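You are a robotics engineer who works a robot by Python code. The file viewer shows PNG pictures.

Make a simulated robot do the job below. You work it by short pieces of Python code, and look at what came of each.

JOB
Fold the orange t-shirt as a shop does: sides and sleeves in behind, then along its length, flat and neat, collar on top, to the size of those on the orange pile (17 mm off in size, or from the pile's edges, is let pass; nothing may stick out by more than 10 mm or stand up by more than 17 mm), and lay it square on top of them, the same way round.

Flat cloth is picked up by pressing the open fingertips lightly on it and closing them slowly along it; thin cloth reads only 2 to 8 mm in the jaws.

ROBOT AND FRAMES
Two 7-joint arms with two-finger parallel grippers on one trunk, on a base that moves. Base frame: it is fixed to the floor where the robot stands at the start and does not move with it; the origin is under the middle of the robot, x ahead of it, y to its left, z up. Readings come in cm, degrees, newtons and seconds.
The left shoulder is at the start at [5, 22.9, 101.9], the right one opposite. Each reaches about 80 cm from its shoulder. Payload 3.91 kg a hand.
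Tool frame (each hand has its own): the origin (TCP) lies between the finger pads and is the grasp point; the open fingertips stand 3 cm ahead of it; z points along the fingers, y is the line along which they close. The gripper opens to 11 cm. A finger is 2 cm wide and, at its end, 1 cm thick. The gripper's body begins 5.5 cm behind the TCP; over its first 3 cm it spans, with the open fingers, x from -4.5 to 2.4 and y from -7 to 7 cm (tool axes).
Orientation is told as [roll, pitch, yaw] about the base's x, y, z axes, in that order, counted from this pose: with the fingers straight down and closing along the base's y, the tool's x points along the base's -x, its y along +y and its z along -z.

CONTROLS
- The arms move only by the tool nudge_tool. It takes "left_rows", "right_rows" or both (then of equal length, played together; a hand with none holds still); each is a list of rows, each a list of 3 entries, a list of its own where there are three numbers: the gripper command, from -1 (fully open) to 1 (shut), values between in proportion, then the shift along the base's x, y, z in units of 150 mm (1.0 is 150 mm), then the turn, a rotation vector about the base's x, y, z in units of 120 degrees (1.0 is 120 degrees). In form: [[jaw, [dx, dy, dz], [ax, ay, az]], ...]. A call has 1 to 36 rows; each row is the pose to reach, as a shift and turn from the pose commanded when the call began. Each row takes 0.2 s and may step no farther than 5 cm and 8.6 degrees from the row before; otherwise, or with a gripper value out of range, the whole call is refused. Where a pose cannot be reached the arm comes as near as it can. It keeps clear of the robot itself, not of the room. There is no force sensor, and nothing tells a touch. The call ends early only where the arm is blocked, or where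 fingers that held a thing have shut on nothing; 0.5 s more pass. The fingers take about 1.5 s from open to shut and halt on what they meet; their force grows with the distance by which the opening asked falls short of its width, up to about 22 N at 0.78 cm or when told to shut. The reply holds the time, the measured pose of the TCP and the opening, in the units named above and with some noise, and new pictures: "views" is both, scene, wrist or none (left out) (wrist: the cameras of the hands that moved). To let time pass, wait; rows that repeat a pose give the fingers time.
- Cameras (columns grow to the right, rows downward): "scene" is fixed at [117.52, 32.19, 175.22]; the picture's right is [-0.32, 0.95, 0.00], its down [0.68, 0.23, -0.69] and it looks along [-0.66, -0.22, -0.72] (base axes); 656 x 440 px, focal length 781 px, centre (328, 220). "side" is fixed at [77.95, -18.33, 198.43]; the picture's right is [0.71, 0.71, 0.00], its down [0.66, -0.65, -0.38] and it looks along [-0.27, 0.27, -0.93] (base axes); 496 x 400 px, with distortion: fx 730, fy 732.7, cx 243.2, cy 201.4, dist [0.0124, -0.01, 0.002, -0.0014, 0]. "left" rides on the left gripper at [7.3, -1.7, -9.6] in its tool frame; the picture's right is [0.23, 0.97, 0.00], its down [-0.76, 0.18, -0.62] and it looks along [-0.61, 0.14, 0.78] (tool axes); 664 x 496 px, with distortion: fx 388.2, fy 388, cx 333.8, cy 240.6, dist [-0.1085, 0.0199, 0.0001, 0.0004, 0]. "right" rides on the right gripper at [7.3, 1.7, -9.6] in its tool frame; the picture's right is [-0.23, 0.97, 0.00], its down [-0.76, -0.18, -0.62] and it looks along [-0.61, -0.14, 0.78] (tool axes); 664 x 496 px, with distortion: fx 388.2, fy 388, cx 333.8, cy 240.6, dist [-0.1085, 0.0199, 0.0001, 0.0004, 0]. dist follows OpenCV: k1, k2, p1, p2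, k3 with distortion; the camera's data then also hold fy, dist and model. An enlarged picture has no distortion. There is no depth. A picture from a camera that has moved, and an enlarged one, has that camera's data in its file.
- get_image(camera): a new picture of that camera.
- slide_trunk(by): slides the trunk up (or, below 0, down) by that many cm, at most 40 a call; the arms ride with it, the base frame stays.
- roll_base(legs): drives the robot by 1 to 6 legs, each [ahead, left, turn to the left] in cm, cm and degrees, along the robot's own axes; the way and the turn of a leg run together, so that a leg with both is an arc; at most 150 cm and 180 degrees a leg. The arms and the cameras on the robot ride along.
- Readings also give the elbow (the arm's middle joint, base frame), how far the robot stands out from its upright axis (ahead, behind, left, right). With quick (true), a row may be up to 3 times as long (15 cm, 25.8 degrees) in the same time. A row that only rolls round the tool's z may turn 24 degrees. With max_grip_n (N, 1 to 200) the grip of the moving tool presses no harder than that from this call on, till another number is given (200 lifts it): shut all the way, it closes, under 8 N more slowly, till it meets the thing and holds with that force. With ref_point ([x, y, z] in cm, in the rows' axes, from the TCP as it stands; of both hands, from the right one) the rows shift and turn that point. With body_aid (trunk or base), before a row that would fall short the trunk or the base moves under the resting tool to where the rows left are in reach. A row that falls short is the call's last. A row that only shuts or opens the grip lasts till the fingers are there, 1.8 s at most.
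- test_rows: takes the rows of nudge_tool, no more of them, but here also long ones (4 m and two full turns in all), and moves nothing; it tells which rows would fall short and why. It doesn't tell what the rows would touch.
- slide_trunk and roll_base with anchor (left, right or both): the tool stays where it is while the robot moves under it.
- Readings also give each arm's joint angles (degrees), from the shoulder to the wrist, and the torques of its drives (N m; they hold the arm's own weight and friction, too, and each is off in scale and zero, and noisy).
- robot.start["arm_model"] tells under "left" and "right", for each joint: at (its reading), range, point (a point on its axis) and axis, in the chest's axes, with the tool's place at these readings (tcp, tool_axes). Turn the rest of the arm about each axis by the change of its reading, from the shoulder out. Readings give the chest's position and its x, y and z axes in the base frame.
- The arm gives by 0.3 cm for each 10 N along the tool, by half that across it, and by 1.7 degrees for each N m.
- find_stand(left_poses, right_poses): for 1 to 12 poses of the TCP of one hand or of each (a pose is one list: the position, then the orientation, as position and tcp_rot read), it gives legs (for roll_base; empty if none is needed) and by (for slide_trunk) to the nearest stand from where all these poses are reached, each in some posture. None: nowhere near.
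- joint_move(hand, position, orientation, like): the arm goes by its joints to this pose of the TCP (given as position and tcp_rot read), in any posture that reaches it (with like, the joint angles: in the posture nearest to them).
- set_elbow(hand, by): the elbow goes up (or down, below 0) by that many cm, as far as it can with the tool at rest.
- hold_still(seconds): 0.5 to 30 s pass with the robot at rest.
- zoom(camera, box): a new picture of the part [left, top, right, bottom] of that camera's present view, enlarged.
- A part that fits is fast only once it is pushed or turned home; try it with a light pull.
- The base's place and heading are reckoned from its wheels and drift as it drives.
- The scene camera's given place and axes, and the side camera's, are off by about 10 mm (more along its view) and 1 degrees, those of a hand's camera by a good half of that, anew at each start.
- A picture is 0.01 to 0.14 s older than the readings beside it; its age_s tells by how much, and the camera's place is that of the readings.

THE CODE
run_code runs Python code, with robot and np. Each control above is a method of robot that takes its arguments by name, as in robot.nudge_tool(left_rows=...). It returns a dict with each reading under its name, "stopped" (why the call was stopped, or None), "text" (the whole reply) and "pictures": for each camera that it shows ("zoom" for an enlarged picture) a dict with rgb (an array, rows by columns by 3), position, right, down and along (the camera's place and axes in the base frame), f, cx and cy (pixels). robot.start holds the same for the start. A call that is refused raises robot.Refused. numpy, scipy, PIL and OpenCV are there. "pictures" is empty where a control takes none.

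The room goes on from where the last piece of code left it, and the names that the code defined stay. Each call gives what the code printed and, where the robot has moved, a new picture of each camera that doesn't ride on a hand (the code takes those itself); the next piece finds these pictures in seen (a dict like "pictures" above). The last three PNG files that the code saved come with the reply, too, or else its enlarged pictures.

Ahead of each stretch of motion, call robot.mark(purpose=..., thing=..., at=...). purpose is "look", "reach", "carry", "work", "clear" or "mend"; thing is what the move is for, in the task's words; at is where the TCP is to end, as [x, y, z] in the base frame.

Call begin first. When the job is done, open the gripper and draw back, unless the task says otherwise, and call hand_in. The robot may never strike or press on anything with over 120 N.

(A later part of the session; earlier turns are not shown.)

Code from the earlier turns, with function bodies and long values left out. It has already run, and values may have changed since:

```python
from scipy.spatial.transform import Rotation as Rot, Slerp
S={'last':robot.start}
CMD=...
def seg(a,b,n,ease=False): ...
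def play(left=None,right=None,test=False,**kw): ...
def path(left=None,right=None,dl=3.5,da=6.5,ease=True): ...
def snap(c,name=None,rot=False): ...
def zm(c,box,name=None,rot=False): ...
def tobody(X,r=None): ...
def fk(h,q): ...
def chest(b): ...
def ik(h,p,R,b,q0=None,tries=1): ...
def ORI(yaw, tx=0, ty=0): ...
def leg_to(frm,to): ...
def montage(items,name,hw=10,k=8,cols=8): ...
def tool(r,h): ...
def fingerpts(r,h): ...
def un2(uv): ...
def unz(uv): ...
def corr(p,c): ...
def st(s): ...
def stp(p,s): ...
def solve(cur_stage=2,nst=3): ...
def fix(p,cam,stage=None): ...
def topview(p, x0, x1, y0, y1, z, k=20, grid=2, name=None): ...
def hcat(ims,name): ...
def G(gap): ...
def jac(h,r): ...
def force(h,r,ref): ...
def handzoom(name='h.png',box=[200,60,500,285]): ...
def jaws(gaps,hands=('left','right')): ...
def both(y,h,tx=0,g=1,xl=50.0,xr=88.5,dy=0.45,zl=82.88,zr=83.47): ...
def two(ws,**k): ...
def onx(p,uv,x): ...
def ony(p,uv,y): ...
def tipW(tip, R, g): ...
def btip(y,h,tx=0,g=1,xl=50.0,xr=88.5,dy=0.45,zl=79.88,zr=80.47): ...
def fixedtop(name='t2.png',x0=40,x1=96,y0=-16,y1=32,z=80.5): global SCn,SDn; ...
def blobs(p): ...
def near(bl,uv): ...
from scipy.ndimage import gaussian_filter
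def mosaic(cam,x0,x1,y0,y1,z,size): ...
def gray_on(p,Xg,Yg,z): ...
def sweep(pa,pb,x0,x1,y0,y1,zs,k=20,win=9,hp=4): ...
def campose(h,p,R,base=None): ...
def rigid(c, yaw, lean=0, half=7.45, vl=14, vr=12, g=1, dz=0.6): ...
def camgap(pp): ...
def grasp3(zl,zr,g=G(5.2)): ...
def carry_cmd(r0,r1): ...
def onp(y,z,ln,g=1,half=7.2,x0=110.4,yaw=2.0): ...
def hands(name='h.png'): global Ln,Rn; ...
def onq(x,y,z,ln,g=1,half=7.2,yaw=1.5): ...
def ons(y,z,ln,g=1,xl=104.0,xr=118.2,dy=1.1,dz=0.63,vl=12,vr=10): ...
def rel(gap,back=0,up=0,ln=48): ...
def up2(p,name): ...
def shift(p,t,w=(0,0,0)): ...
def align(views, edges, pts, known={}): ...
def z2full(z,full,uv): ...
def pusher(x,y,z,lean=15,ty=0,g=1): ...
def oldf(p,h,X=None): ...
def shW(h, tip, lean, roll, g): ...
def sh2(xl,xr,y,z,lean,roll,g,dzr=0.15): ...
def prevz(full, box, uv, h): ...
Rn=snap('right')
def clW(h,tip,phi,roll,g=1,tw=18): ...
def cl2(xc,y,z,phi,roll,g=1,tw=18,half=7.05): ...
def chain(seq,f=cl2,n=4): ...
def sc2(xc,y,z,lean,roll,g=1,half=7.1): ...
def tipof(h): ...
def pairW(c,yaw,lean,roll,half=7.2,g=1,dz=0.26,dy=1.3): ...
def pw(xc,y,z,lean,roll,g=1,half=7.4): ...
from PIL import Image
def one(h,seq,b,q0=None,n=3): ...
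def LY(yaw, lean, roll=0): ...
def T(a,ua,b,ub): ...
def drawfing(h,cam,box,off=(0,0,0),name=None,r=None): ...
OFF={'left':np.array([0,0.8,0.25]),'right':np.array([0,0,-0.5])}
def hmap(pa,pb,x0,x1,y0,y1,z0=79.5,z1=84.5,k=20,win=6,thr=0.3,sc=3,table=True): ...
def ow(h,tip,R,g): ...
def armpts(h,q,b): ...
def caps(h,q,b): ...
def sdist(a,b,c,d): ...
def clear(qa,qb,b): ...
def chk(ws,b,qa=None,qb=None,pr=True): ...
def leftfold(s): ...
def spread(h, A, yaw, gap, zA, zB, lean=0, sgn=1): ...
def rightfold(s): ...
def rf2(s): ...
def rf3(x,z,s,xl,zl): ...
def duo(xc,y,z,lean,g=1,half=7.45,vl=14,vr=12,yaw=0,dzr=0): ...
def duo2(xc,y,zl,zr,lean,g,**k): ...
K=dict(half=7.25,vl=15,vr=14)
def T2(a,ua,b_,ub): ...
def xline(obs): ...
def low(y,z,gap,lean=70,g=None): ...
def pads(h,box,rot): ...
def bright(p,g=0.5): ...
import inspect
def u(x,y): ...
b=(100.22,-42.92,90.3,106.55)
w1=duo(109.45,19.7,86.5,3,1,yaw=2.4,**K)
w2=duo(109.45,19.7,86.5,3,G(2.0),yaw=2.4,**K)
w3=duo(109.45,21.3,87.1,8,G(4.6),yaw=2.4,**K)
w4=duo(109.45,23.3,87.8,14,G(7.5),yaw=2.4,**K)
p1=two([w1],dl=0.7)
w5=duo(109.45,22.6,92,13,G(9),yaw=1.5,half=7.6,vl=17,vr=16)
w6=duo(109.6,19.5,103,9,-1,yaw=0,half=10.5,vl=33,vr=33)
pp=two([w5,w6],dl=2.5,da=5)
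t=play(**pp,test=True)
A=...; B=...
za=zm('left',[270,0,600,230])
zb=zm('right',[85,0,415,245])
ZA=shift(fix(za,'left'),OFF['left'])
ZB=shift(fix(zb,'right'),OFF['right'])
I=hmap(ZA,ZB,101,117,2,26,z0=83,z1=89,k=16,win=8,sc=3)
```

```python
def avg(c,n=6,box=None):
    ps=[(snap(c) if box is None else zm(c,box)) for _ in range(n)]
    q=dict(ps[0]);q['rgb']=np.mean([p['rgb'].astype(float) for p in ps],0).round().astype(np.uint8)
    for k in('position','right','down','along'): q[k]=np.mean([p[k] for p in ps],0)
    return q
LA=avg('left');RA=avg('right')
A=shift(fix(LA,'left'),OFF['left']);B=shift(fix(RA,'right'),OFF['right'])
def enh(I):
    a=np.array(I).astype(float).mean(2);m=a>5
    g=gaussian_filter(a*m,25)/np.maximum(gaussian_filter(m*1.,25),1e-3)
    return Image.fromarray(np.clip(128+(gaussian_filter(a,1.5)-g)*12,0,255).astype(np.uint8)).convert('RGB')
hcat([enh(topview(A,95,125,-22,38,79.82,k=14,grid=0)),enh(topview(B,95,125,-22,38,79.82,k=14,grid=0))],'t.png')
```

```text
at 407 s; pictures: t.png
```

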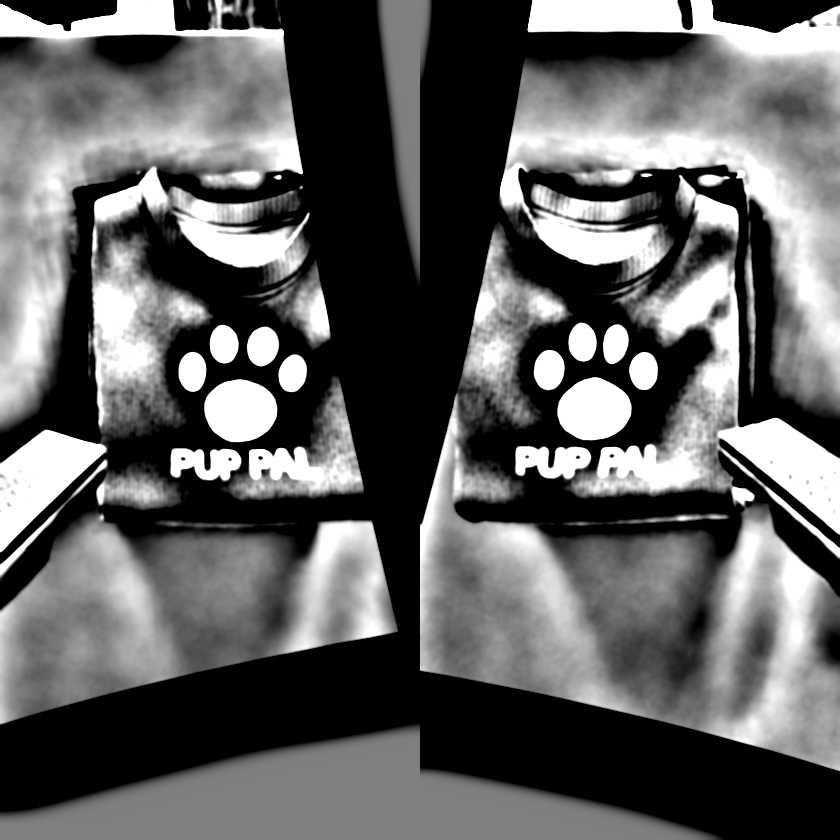

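```python
k=10
Xg,Yg=np.meshgrid(np.arange(102,120,1/k),np.arange(-1.5,-7,-1/k))
ga=gaussian_filter(gray_on(A,Xg,Yg,79.82),3)
res=[]
for dx in np.arange(-1,1.01,0.05):
    gb=gaussian_filter(gray_on(B,Xg+dx,Yg+0.1,79.82),3)
    a_=np.gradient(ga,axis=1)[5:-5,10:-10];b_=np.gradient(gb,axis=1)[5:-5,10:-10]
    res.append((np.corrcoef(a_.ravel(),b_.ravel())[0,1],dx))
print(sorted(res)[-3:])
# y-parallax on the print
ZA=shift(fix(avg('left',4,[270,0,600,230]),'left'),OFF['left']);ZB=shift(fix(avg('right',4,[85,0,415,245]),'right'),OFF['right'])
for nm,(x0,x1,y0,y1) in dict(toes=(106,114,11.5,15.5),text=(105.5,114,6,8.5),collar=(105.5,114,17,22)).items():
    best=[]
    for dy in np.arange(-0.4,0.41,0.05):
        Hh,Sc=sweep(ZA,shift(ZB,(0,dy,0)),x0,x1,y0,y1,np.arange(85,88,0.1),k=14,win=8,hp=3)
        best.append((round(Sc.mean(),3),round(dy,2),round(np.median(Hh),2)))
    print(nm,sorted(best)[-2:])
```

```text
[(np.float64(0.9901777562867331), np.float64(0.15000000000000102)), (np.float64(0.9905605593435588), np.float64(0.2500000000000011)), (np.float64(0.9911313392300346), np.float64(0.20000000000000107))]
toes [(np.float32(0.864), np.float64(-0.05), np.float64(86.1)), (np.float32(0.889), np.float64(-0.1), np.float64(86.0))]
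text [(np.float32(0.789), np.float64(-0.1), np.float64(86.7)), (np.float32(0.825), np.float64(-0.05), np.float64(86.7))]
collar [(np.float32(0.693), np.float64(-0.1), np.float64(86.0)), (np.float32(0.719), np.float64(-0.15), np.float64(86.0))]
at 407 s; pictures: 845_zoom.png, 846_zoom.png, 847_zoom.png
```

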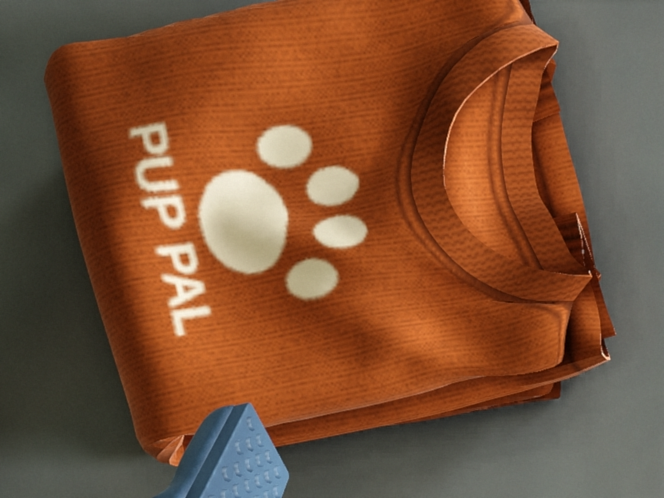

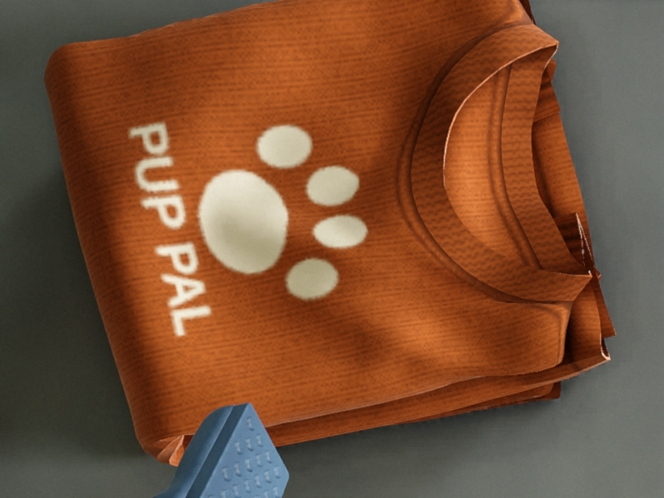

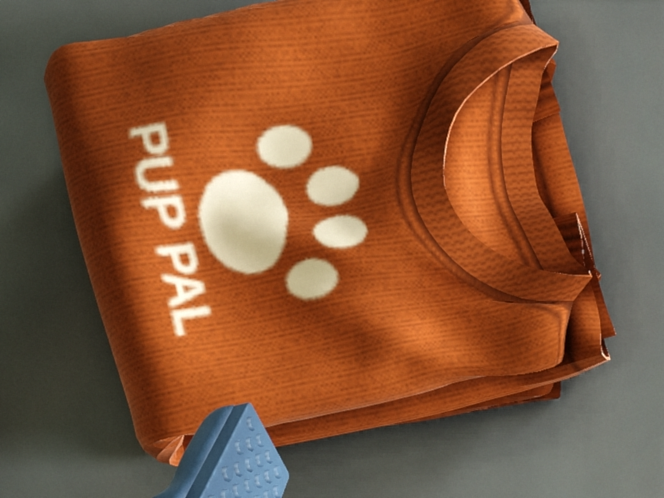

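```python
ZB2=shift(ZB,(-0.15,-0.09,0));B2=shift(B,(-0.15,-0.09,0))
I=hmap(ZA,ZB2,101,117,2,26,z0=84,z1=88.5,k=24,win=12,sc=2,thr=0.25)
I.save('m.png')
hcat([topview(ZA,98,122,0,27,86.3,k=27),topview(ZB2,98,122,0,27,86.3,k=27)],'t.png')
```

```text
at 407 s; pictures: m.png, t.png
```

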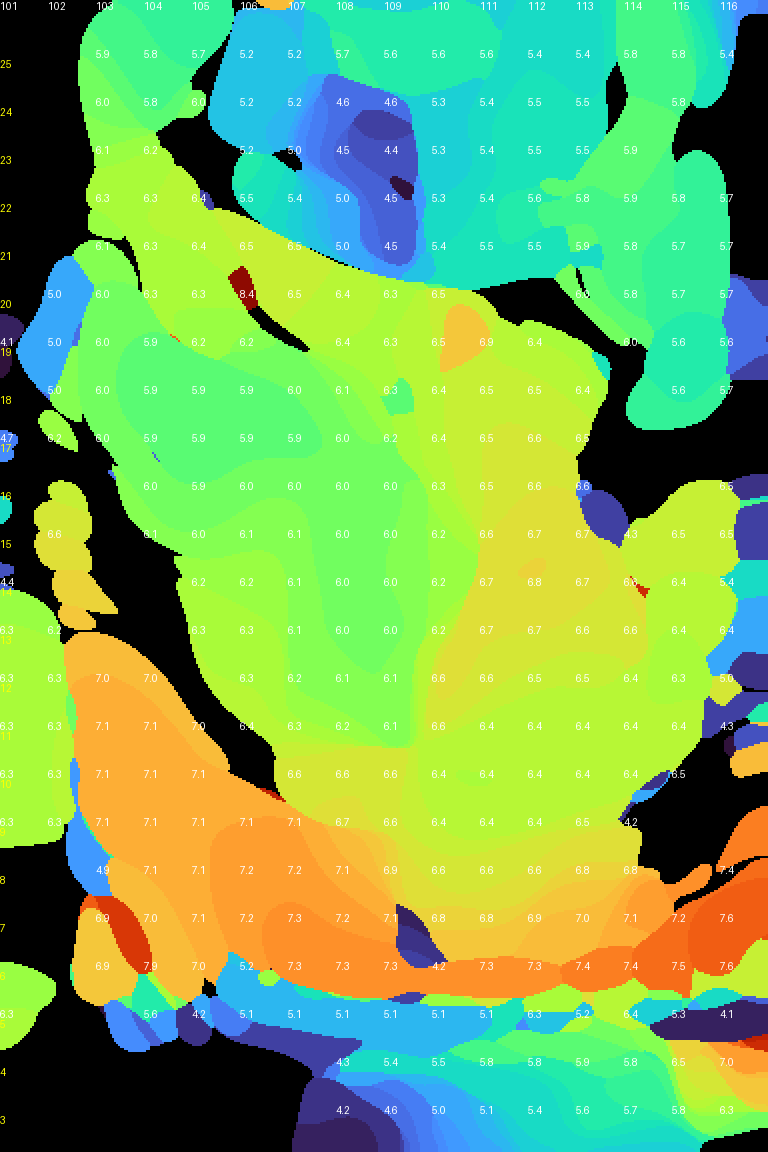

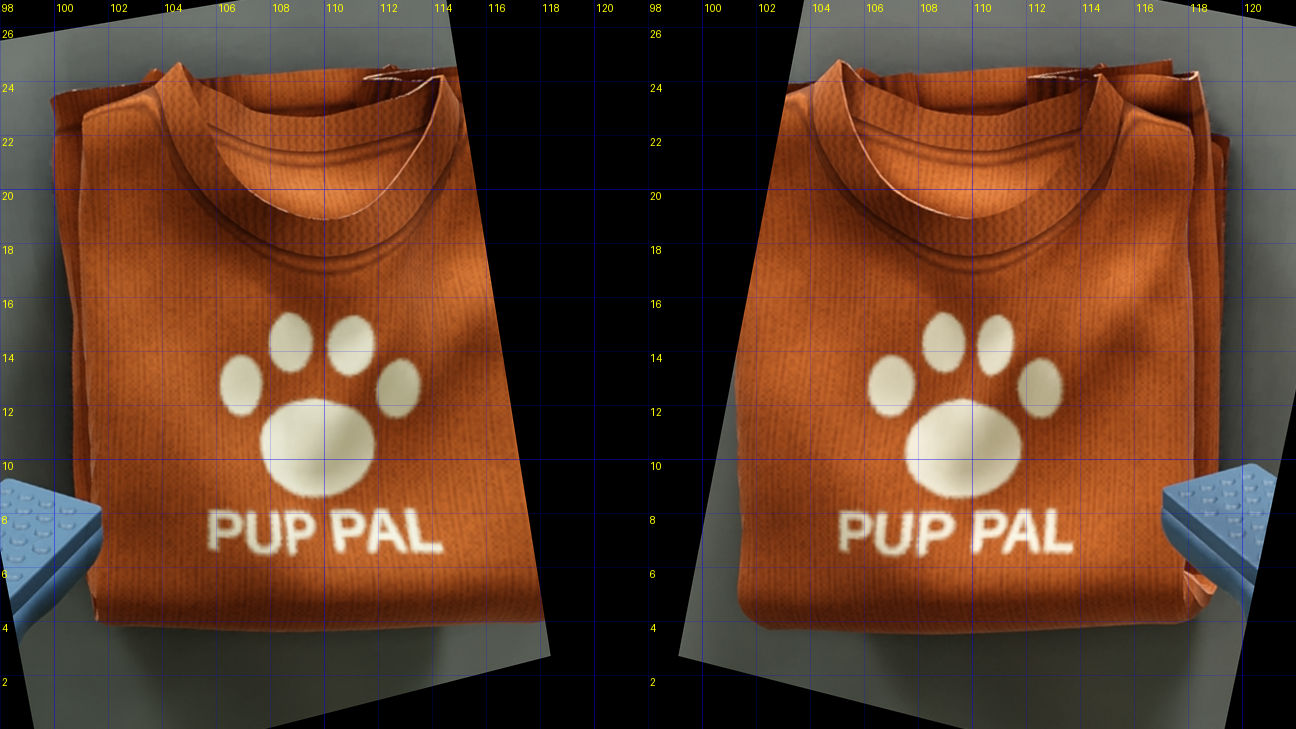

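```python
import os
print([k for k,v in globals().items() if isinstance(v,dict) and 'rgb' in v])
print(sorted([f for f in os.listdir('.') if not f[0].isdigit()])[:200])
P0=robot.start['pictures'];print(P0.keys())
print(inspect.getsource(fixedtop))
s0=fix(P0['scene'],'scene');d0=fix(P0['side'],'side')
hcat([topview(s0,40,100,-26,36,80,k=10),topview(d0,40,100,-26,36,80,k=10)],'t.png')
```

```text
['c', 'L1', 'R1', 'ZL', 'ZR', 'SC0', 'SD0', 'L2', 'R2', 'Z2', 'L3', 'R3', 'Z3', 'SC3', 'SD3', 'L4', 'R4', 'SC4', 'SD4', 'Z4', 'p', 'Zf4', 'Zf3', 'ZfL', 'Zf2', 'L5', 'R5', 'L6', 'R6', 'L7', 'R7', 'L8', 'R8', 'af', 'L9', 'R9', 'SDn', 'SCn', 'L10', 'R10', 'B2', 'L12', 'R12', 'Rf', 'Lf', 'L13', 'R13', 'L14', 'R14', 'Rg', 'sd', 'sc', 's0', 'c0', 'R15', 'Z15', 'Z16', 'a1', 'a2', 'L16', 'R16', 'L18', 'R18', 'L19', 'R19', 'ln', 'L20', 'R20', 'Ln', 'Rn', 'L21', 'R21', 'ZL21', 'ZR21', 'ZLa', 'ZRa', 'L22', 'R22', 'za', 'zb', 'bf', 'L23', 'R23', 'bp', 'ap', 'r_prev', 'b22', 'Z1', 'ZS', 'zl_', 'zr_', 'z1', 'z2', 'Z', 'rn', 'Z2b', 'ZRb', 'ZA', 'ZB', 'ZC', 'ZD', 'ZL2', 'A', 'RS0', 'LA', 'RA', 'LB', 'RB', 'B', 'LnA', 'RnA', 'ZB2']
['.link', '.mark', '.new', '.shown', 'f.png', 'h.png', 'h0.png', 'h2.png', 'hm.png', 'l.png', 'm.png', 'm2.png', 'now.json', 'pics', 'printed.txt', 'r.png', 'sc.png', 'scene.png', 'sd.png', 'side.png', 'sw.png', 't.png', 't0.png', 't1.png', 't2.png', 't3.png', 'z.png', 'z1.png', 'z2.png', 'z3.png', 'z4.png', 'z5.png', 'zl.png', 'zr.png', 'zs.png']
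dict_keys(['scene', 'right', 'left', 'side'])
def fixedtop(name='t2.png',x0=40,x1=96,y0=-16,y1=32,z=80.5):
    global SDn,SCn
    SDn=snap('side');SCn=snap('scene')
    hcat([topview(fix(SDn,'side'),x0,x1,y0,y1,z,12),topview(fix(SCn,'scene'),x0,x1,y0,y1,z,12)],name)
at 407 s; pictures: t.png
```

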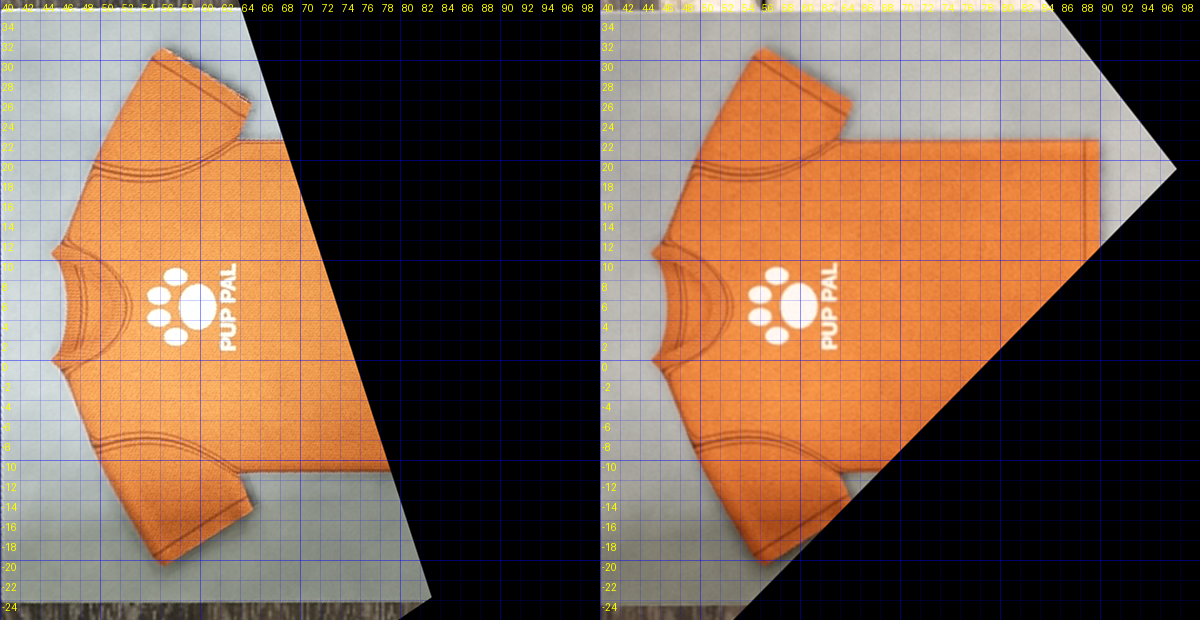

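```python
def LP(x,y,z,gap,lean=5,v=15): return ow('left',(x,y,z),Rot.from_euler('x',lean,degrees=True)*ORI(180,0,-v),G(gap))
def RP(x,y,z,gap,lean=0,v=12): return ow('right',(x,y,z),Rot.from_euler('x',lean,degrees=True)*ORI(0,0,v),G(gap))
ws=[(LP(98.2,21.4,91,3,6,20),RP(116.5,9,95,3,2,18)),(LP(98.0,22.0,83.6,1.3),RP(115.8,5.7,89,1.0))]
chk(ws+[(LP(100,22,84.4,1.3),RP(115.8,5.7,85,1.0))],b)
pp=two(ws,dl=2.2,da=5);print(len(pp['left']),camgap(pp))
t=play(**pp,test=True)
if 'every row is in reach' in t['text']:
    robot.mark(purpose='reach',thing='hem corner and fold of the orange t-shirt',at=[99,22,86.5])
    r=play(**pp);rref=r
    hands('h.png')
    A=shift(fix(Ln,'left'),OFF['left']);B=shift(fix(Rn,'right'),OFF['right'])
    hcat([topview(A,95,108,14,28,84.1,k=45,grid=1),topview(B,108,122,-1,13,86.5,k=45,grid=1)],'t.png')
    print(A['position'],B['position'])
```

```text
[  98.    3. -100.   36.  -63.   75.  -61.] 0.0 | [101.  43. -88.  86. -71.  86. -46.] 0.0 clear 11.4
   [  91.   -4. -103.   25.  -66.   74.  -65.] 0.0 | [ 96.  44. -90.  95. -78.  84. -38.] 0.0 clear 12.3
   [  91.  -10. -103.   15.  -66.   76.  -67.] 0.0 | [ 92.  44. -92.  96. -81.  80. -39.] 0.0 clear 11.3
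11 [20.4, 19.1, 18.1, 17.3, 16.7, 16.5, 16.6, 16.7, 17.0, 17.3, 17.8]
every row is in reach
t 409.3 stopped: None
  left [98.45, 21.72, 86.18] [-5.3, 14.9, 178.8] gap 1.31 q [91.1, -3.0, -103.2, 26.9, -66.6, 73.6, -63.6] elb [80.79, -7.08, 106.59]
  right [116.85, 5.93, 92.37] [0.0, 12.1, -0.3] gap 0.91 q [102.6, 43.5, -99.3, 95.5, -73.3, 79.1, -39.2] elb [143.0, -14.42, 111.4]
[101.3600894   22.34122916  96.76899173] [111.46714008   7.01976964 102.77272887]
at 409 s; pictures: scene, side, h.png, t.png
```

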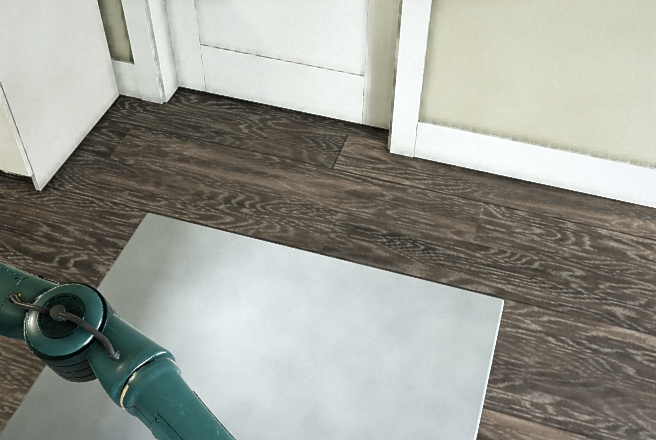

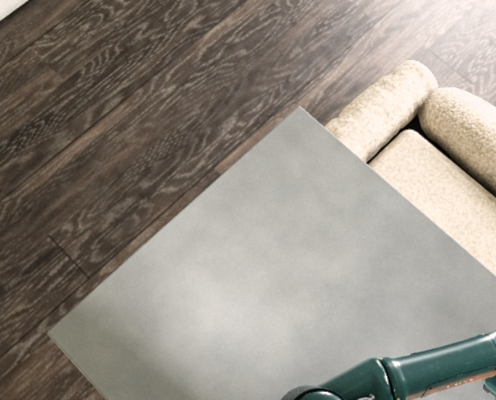

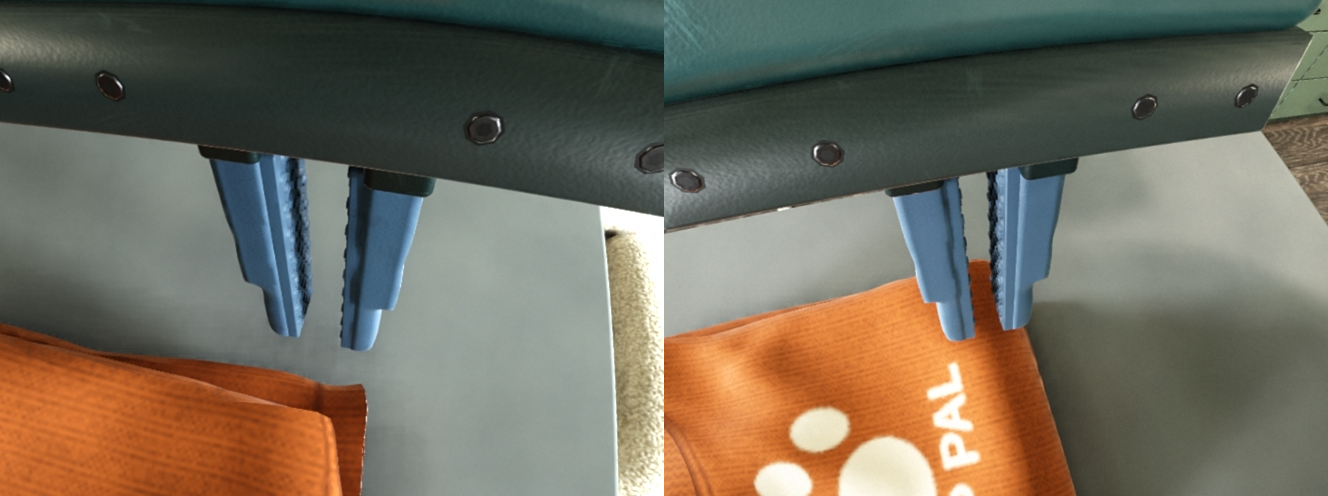

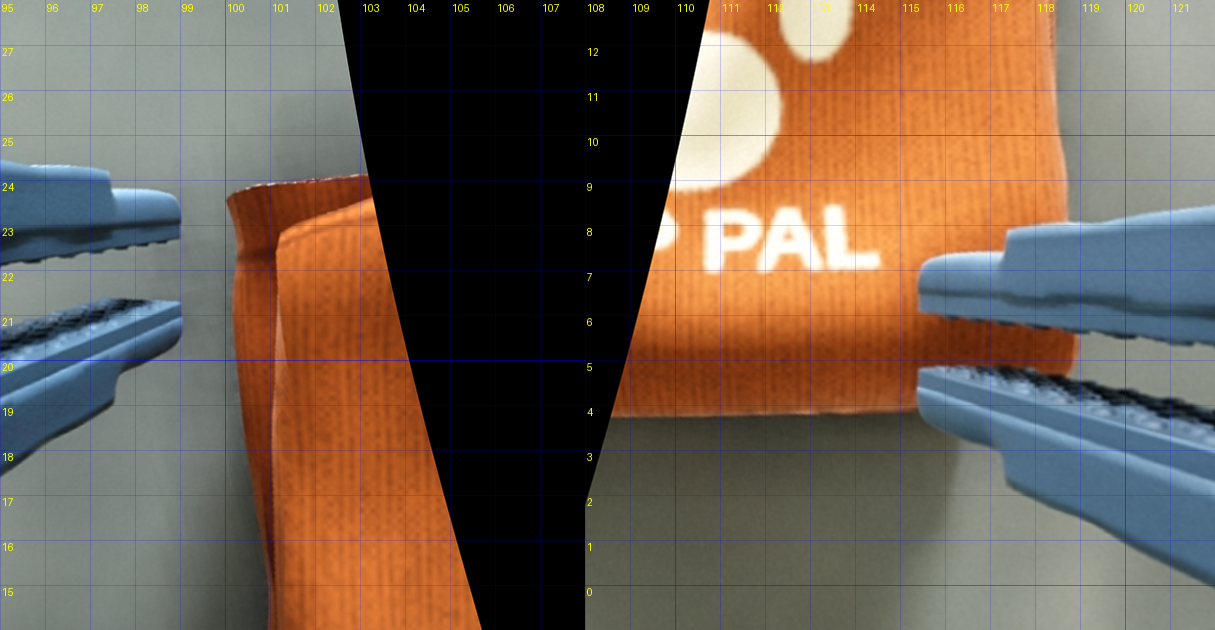

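```python
robot.mark(purpose='work',thing='hem corner and fold of the orange t-shirt',at=[100.4,21.7,86.9])
ws=[(LP(98.9,21.8,83.55,1.3),RP(115.8,5.9,86.0,1.0)),(LP(99.3,21.8,83.6,1.3),RP(115.8,5.9,85.1,1.0)),(LP(100.1,21.8,84.2,1.3),RP(115.8,5.9,85.1,1.0))]
pp=two(ws,dl=0.8);print(len(pp['left']))
r=play(**pp)
print(force('right',r,rref),force('left',r,rref),CMD['right']['p'],CMD['left']['p'])
hands('h.png')
A=shift(fix(Ln,'left'),OFF['left']);B=shift(fix(Rn,'right'),OFF['right'])
hcat([topview(A,95,108,14,28,84.1,k=45,grid=1),topview(B,108,122,-1,13,85.5,k=45,grid=1)],'t.png')
print(A['position'],B['position'])
```

```text
8
t 411.4 stopped: None
  left [100.62, 21.48, 86.86] [-5.3, 14.9, 178.9] gap 1.31 q [91.2, -7.2, -102.8, 22.1, -66.5, 74.8, -63.7] elb [83.09, -7.39, 106.7]
  right [116.75, 6.17, 88.61] [0.0, 12.1, -0.3] gap 0.91 q [99.5, 43.2, -101.9, 95.4, -75.8, 74.6, -39.8] elb [142.89, -13.99, 110.12]
[-1.8  1.1  1.6] [0.2 0.5 0.1] [116.77373507   6.17        88.5344428 ] [100.52354286  21.54744205  86.83675056]
[103.49064122  22.1011558   97.46874051] [111.36725022   7.23978581  99.02279142]
at 411 s; pictures: scene, side, h.png, t.png
```

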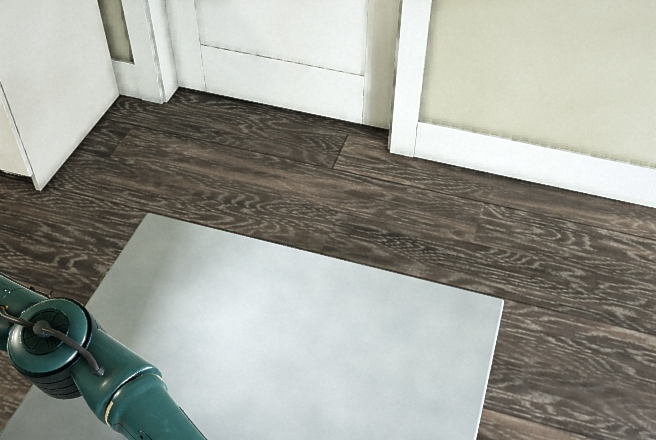

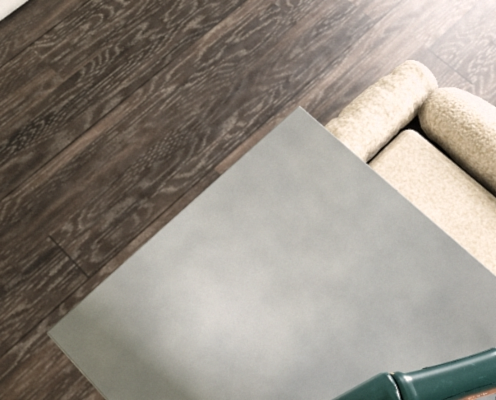

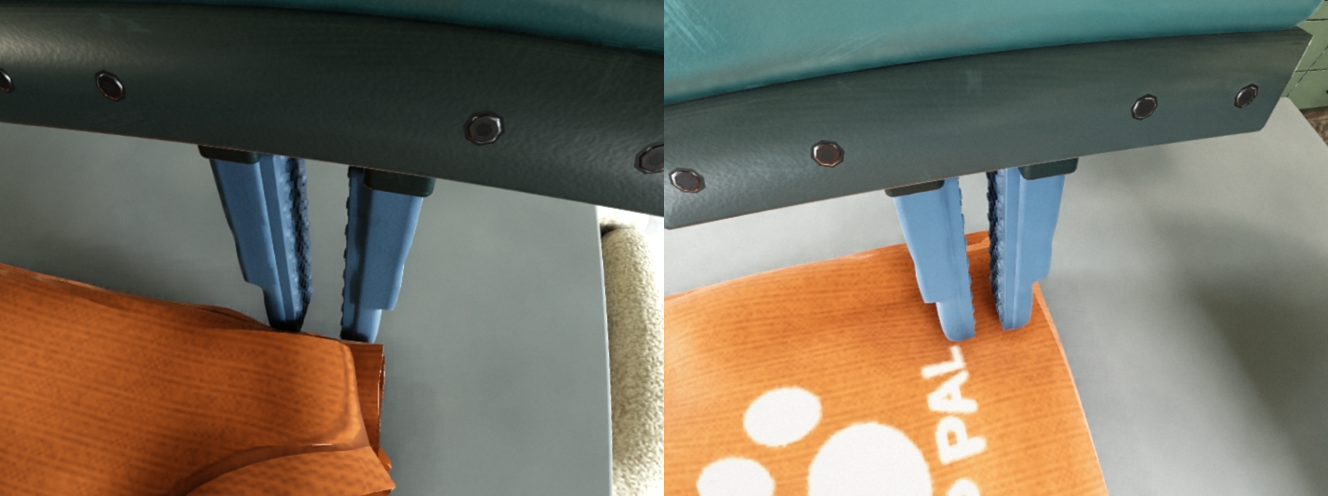

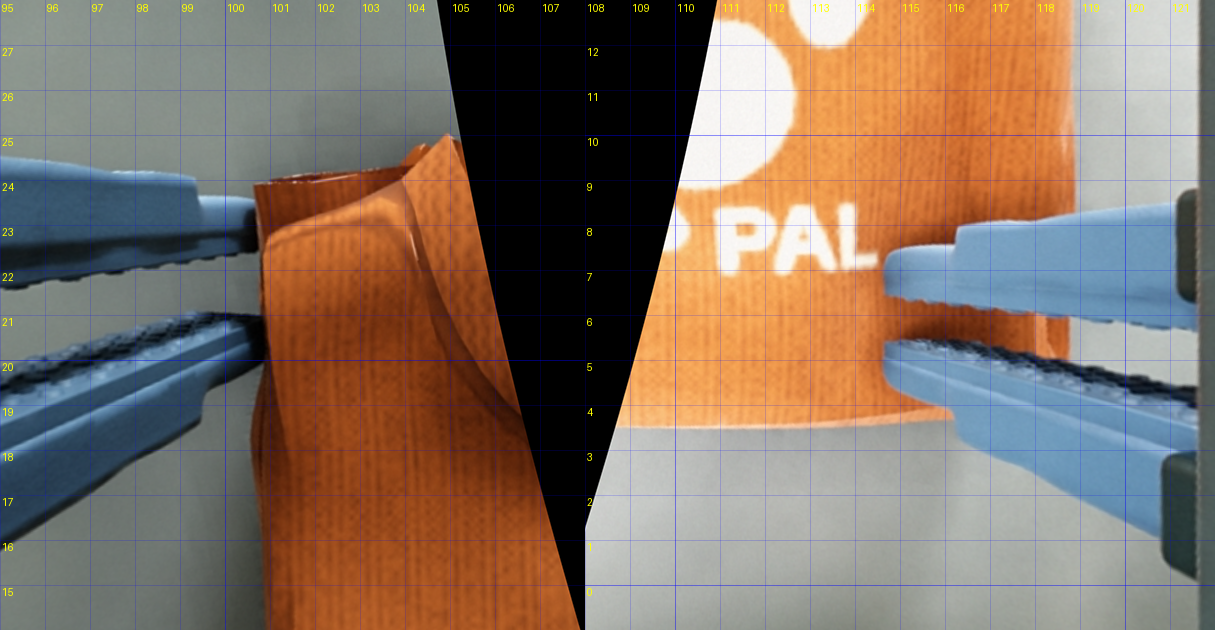

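```python
pp=two([(LP(100.4,21.8,84.35,1.3),RP(115.8,5.9,84.4,1.0))],dl=0.4)
r=play(**pp)
print(force('right',r,rref),force('left',r,rref),CMD['right']['p'],CMD['left']['p'])
robot.mark(purpose='clear',thing='hem corner and fold of the orange t-shirt',at=[98.5,21.7,87.2])
pp=two([(LP(99.2,21.8,84.4,1.3),RP(115.8,5.9,86.0,1.0)),(LP(98.0,22.0,84.6,1.3),RP(115.8,5.7,89,1.0))],dl=1.0)
r=play(**pp)
hands('h.png')
A=shift(fix(Ln,'left'),OFF['left']);B=shift(fix(Rn,'right'),OFF['right'])
hcat([topview(A,95,108,14,28,84.1,k=45,grid=1),topview(B,108,122,-1,13,86.5,k=45,grid=1)],'t.png')
print(A['position'],B['position'])
```

```text
t 412.7 stopped: None
  left [100.88, 21.56, 86.99] [-5.3, 14.9, 178.9] gap 1.31 q [90.8, -8.9, -102.7, 19.1, -66.4, 75.4, -64.9] elb [84.0, -7.6, 106.5]
  right [116.78, 6.2, 88.38] [0.1, 12.2, -0.3] gap 0.9 q [99.1, 43.2, -101.9, 95.3, -76.1, 74.3, -39.8] elb [142.92, -13.99, 109.9]
[ 0.1 -0.9 10.9] [-0.9 -0.7  1.2] [116.77373507   6.17        87.8344428 ] [100.82354286  21.54744205  86.98675056]
t 414.5 stopped: None
  left [98.5, 21.84, 87.2] [-5.3, 14.9, 178.8] gap 1.31 q [91.8, -3.5, -102.6, 25.8, -66.7, 74.7, -63.9] elb [81.12, -7.1, 107.11]
  right [116.85, 5.95, 92.36] [0.0, 12.2, -0.2] gap 0.91 q [102.6, 43.5, -99.4, 95.5, -73.3, 79.0, -39.3] elb [143.01, -14.39, 111.39]
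[101.39033107  22.4613775   97.78884566] [111.45742735   7.029828   102.76296179]
at 415 s; pictures: scene, side, h.png, t.png
```

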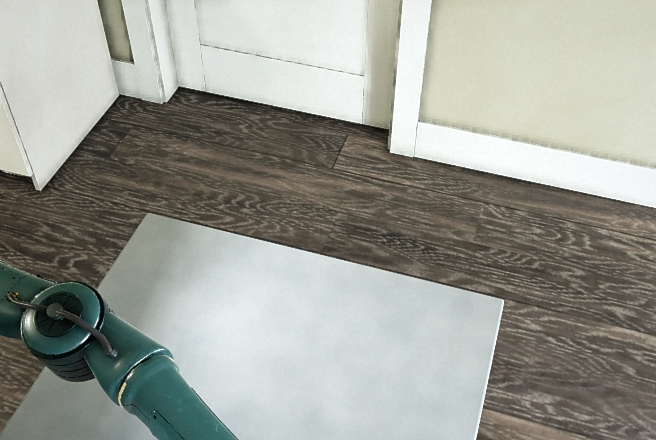

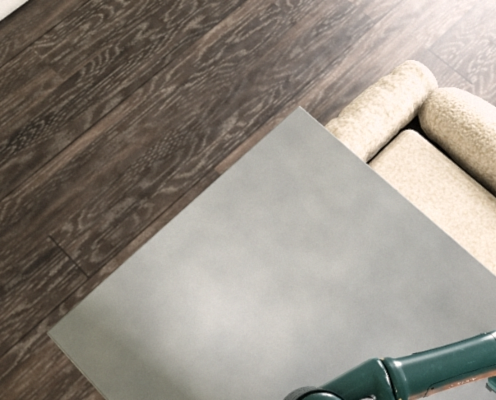

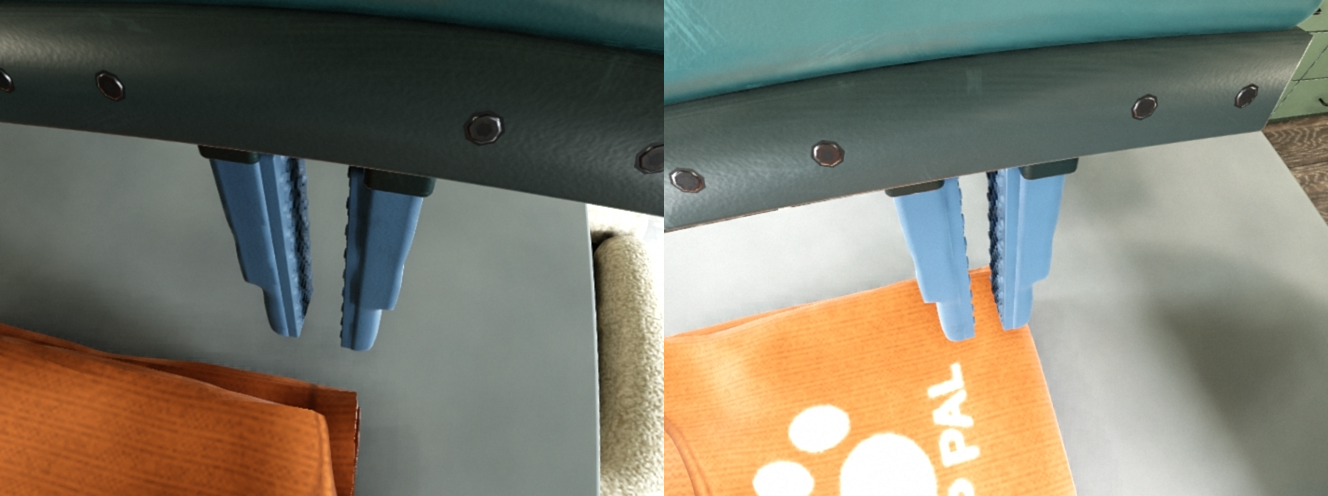

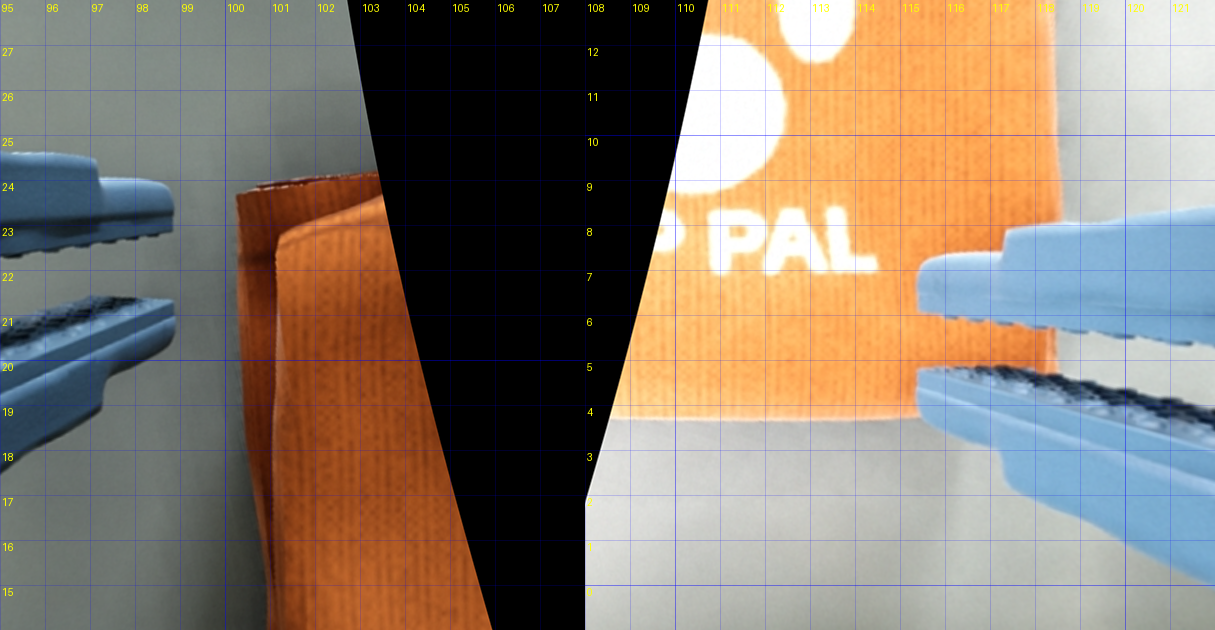

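```python
robot.mark(purpose='work',thing='fold of the orange t-shirt',at=[112.4,5.8,87.8])
ws=[(LP(96.5,19,89.5,1.1,4),RP(112.3,5.5,88.2,1.0)),(LP(95.5,12,91,1.0,2),RP(111.4,5.5,86.0,1.0)),(LP(95.5,7,91,1.0,0),RP(111.4,5.5,84.25,1.0))]
chk(ws,b)
pp=two(ws,dl=2.0);print(len(pp['left']),camgap(pp))
rref=S['last']
r=play(**pp)
print(force('right',r,rref),CMD['right']['p'])
rrefL=r
ws=[(LP(96.5,6.5,90.5,1.0,0),RP(112.5,5.6,88.5,1.0)),(LP(102.5,5.6,89.3,1.0,0,12),RP(119.5,9,95,5,3,22)),(LP(107.0,5.5,88.0,1.0,0,10),w6[1]),(LP(107.0,5.5,84.4,1.0,0,10),w6[1])]
chk(ws,b)
pp=two(ws,dl=2.2,da=6);print(len(pp['left']),camgap(pp))
if min(camgap(pp))>5.2:
    r=play(**pp)
    print(force('left',r,rrefL),CMD['left']['p'])
    hands('h.png')
```

```text
[ 98.   8. -99.  47. -70.  77. -53.] 0.0 | [100.  39. -97.  95. -75.  79. -35.] 0.0 clear 8.7
   [ 105.   19. -105.   73.  -65.   72.  -41.] 0.0 | [ 98.  38. -98.  95. -77.  76. -34.] 0.0 clear 4.1
   [ 108.   23. -106.   86.  -64.   70.  -33.] 0.0 | [ 96.  38. -98.  95. -79.  75. -34.] 0.0 clear 3.1
10 [16.0, 14.7, 13.6, 12.3, 11.2, 10.2, 9.6, 9.1, 8.8, 8.9]
t 417.0 stopped: None
  left [96.03, 6.99, 93.65] [-0.3, 14.6, -179.9] gap 1.01 q [108.0, 23.6, -105.8, 86.2, -65.3, 70.5, -32.6] elb [66.61, -10.0, 115.0]
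  right [112.39, 5.83, 88.23] [0.3, 12.2, -0.2] gap 0.89 q [99.2, 37.3, -102.2, 95.3, -76.6, 72.4, -34.1] elb [140.28, -12.11, 110.29]
[-2.   1.6 10. ] [112.37373507   5.77        87.6844428 ]
   [ 107.   23. -105.   87.  -66.   70.  -31.] 0.0 | [101.  39. -98.  95. -74.  78. -35.] 0.0 clear 1.3
   [ 105.   12. -104.   81.  -68.   71.  -25.] 0.0 | [102.  49. -91.  86. -67.  83. -52.] 0.0 clear 7.1
   [ 102.    3. -102.   73.  -72.   74.  -23.] 0.0 | [103.  33. -84.  47. -61.  89. -73.] 0.0 clear 11.9
   [  98.    3. -104.   73.  -74.   71.  -23.] 0.0 | [103.  33. -84.  47. -61.  89. -73.] 0.0 clear 13.1
15 [7.4, 6.5, 6.9, 7.7, 8.9, 10.4, 11.9, 13.2, 14.7, 16.4, 18.2, 20.0, 21.9, 23.3, 24.8]
t 421.3 stopped: None
  left [107.74, 5.56, 87.7] [-0.2, 10.1, -180.0] gap 0.98 q [101.9, 2.2, -107.6, 73.6, -69.4, 68.0, -23.6] elb [78.0, -7.41, 112.41]
  right [122.15, 19.35, 105.89] [10.7, 32.7, 5.8] gap 11.0 q [104.3, 32.7, -87.4, 47.1, -58.6, 88.0, -73.8] elb [138.2, -11.4, 113.3]
[ 1.4 -1.2 11. ] [107.67905547   5.5         87.10442326]
at 421 s; pictures: scene, side, h.png
```

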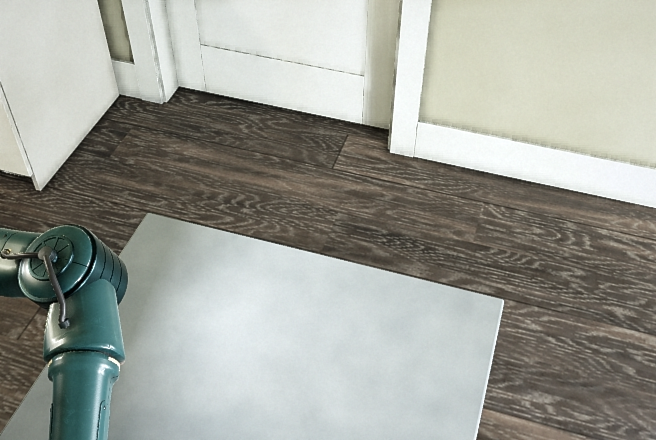

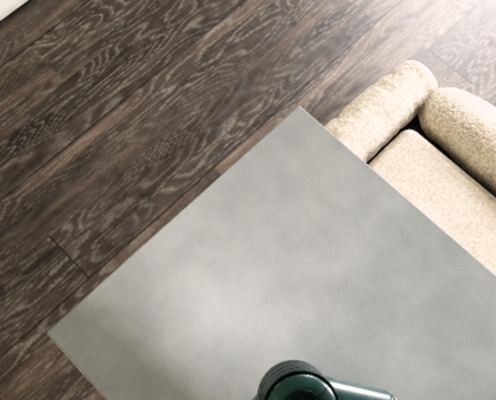

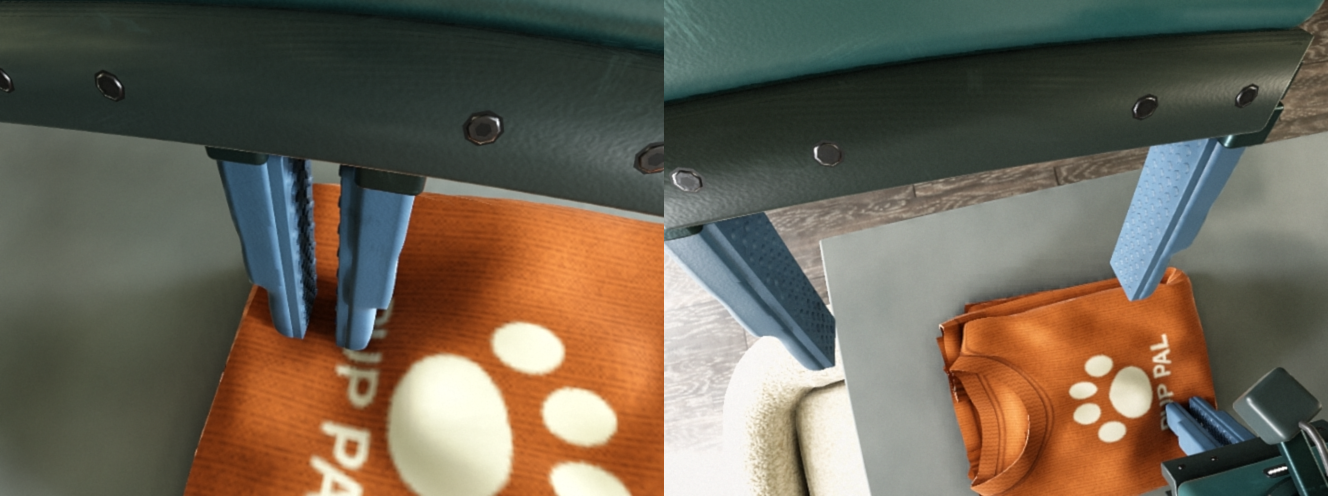

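```python
pp=path(left=[LP(106.6,5.5,87.8,1.0,0,10),LP(103.8,5.6,88.0,1.0,0,10),LP(103.2,5.7,84.6,1.0,0,10)],dl=1.8)
r=play(**pp)
print(force('left',r,rrefL),CMD['left']['p'])
robot.mark(purpose='clear',thing='folded orange t-shirt on the pile',at=[99,19,105])
pp=path(left=[LP(103.0,6,89,1.0,0,11),w6[0]],dl=2.8,da=6)
r=play(**pp)
def meas():
    global ZA,ZB2,A,B2
    ZA=shift(fix(avg('left',3,[270,0,600,230]),'left'),OFF['left']);ZB2=shift(shift(fix(avg('right',3,[85,0,415,245]),'right'),OFF['right']),(-0.15,-0.09,0))
    hmap(ZA,ZB2,101,117,2,26,z0=84,z1=88.5,k=24,win=12,sc=2,thr=0.25).save('m.png')
    hcat([topview(ZA,98,122,0,27,86.0,k=27),topview(ZB2,98,122,0,27,86.0,k=27)],'t.png')
ZA_old,ZB_old=ZA,ZB2
meas()
print(ZA['position'],ZB2['position'],ZA_old['position'],ZB_old['position'])
```

```text
t 423.1 stopped: None
  left [104.06, 5.73, 87.6] [-0.1, 10.0, 179.9] gap 0.99 q [103.0, 8.3, -109.0, 79.2, -69.4, 67.1, -24.9] elb [74.69, -7.61, 112.9]
  right [122.16, 19.39, 105.85] [10.7, 32.7, 5.7] gap 11.0 q [104.3, 32.7, -87.4, 47.2, -58.6, 88.0, -73.8] elb [138.2, -11.4, 113.3]
[3.5 0.1 5.9] [103.87905547   5.7         87.30442326]
t 425.4 stopped: None
  left [98.79, 19.22, 105.25] [-10.5, 32.2, 174.4] gap 10.97 q [105.1, 11.4, -90.7, 46.4, -58.8, 76.1, -57.3] elb [73.1, -8.2, 114.58]
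  right [122.16, 19.44, 105.84] [10.6, 32.7, 5.7] gap 11.0 q [104.3, 32.7, -87.4, 47.1, -58.6, 88.0, -73.8] elb [138.2, -11.4, 113.3]
[ 98.35136533  19.00366449 116.60943471] [120.84372061  18.55262796 117.35485393] [ 98.28224064  18.79805963 116.58901915] [120.79328996  18.43281434 117.46420797]
at 425 s; pictures: scene, side, m.png, t.png
```

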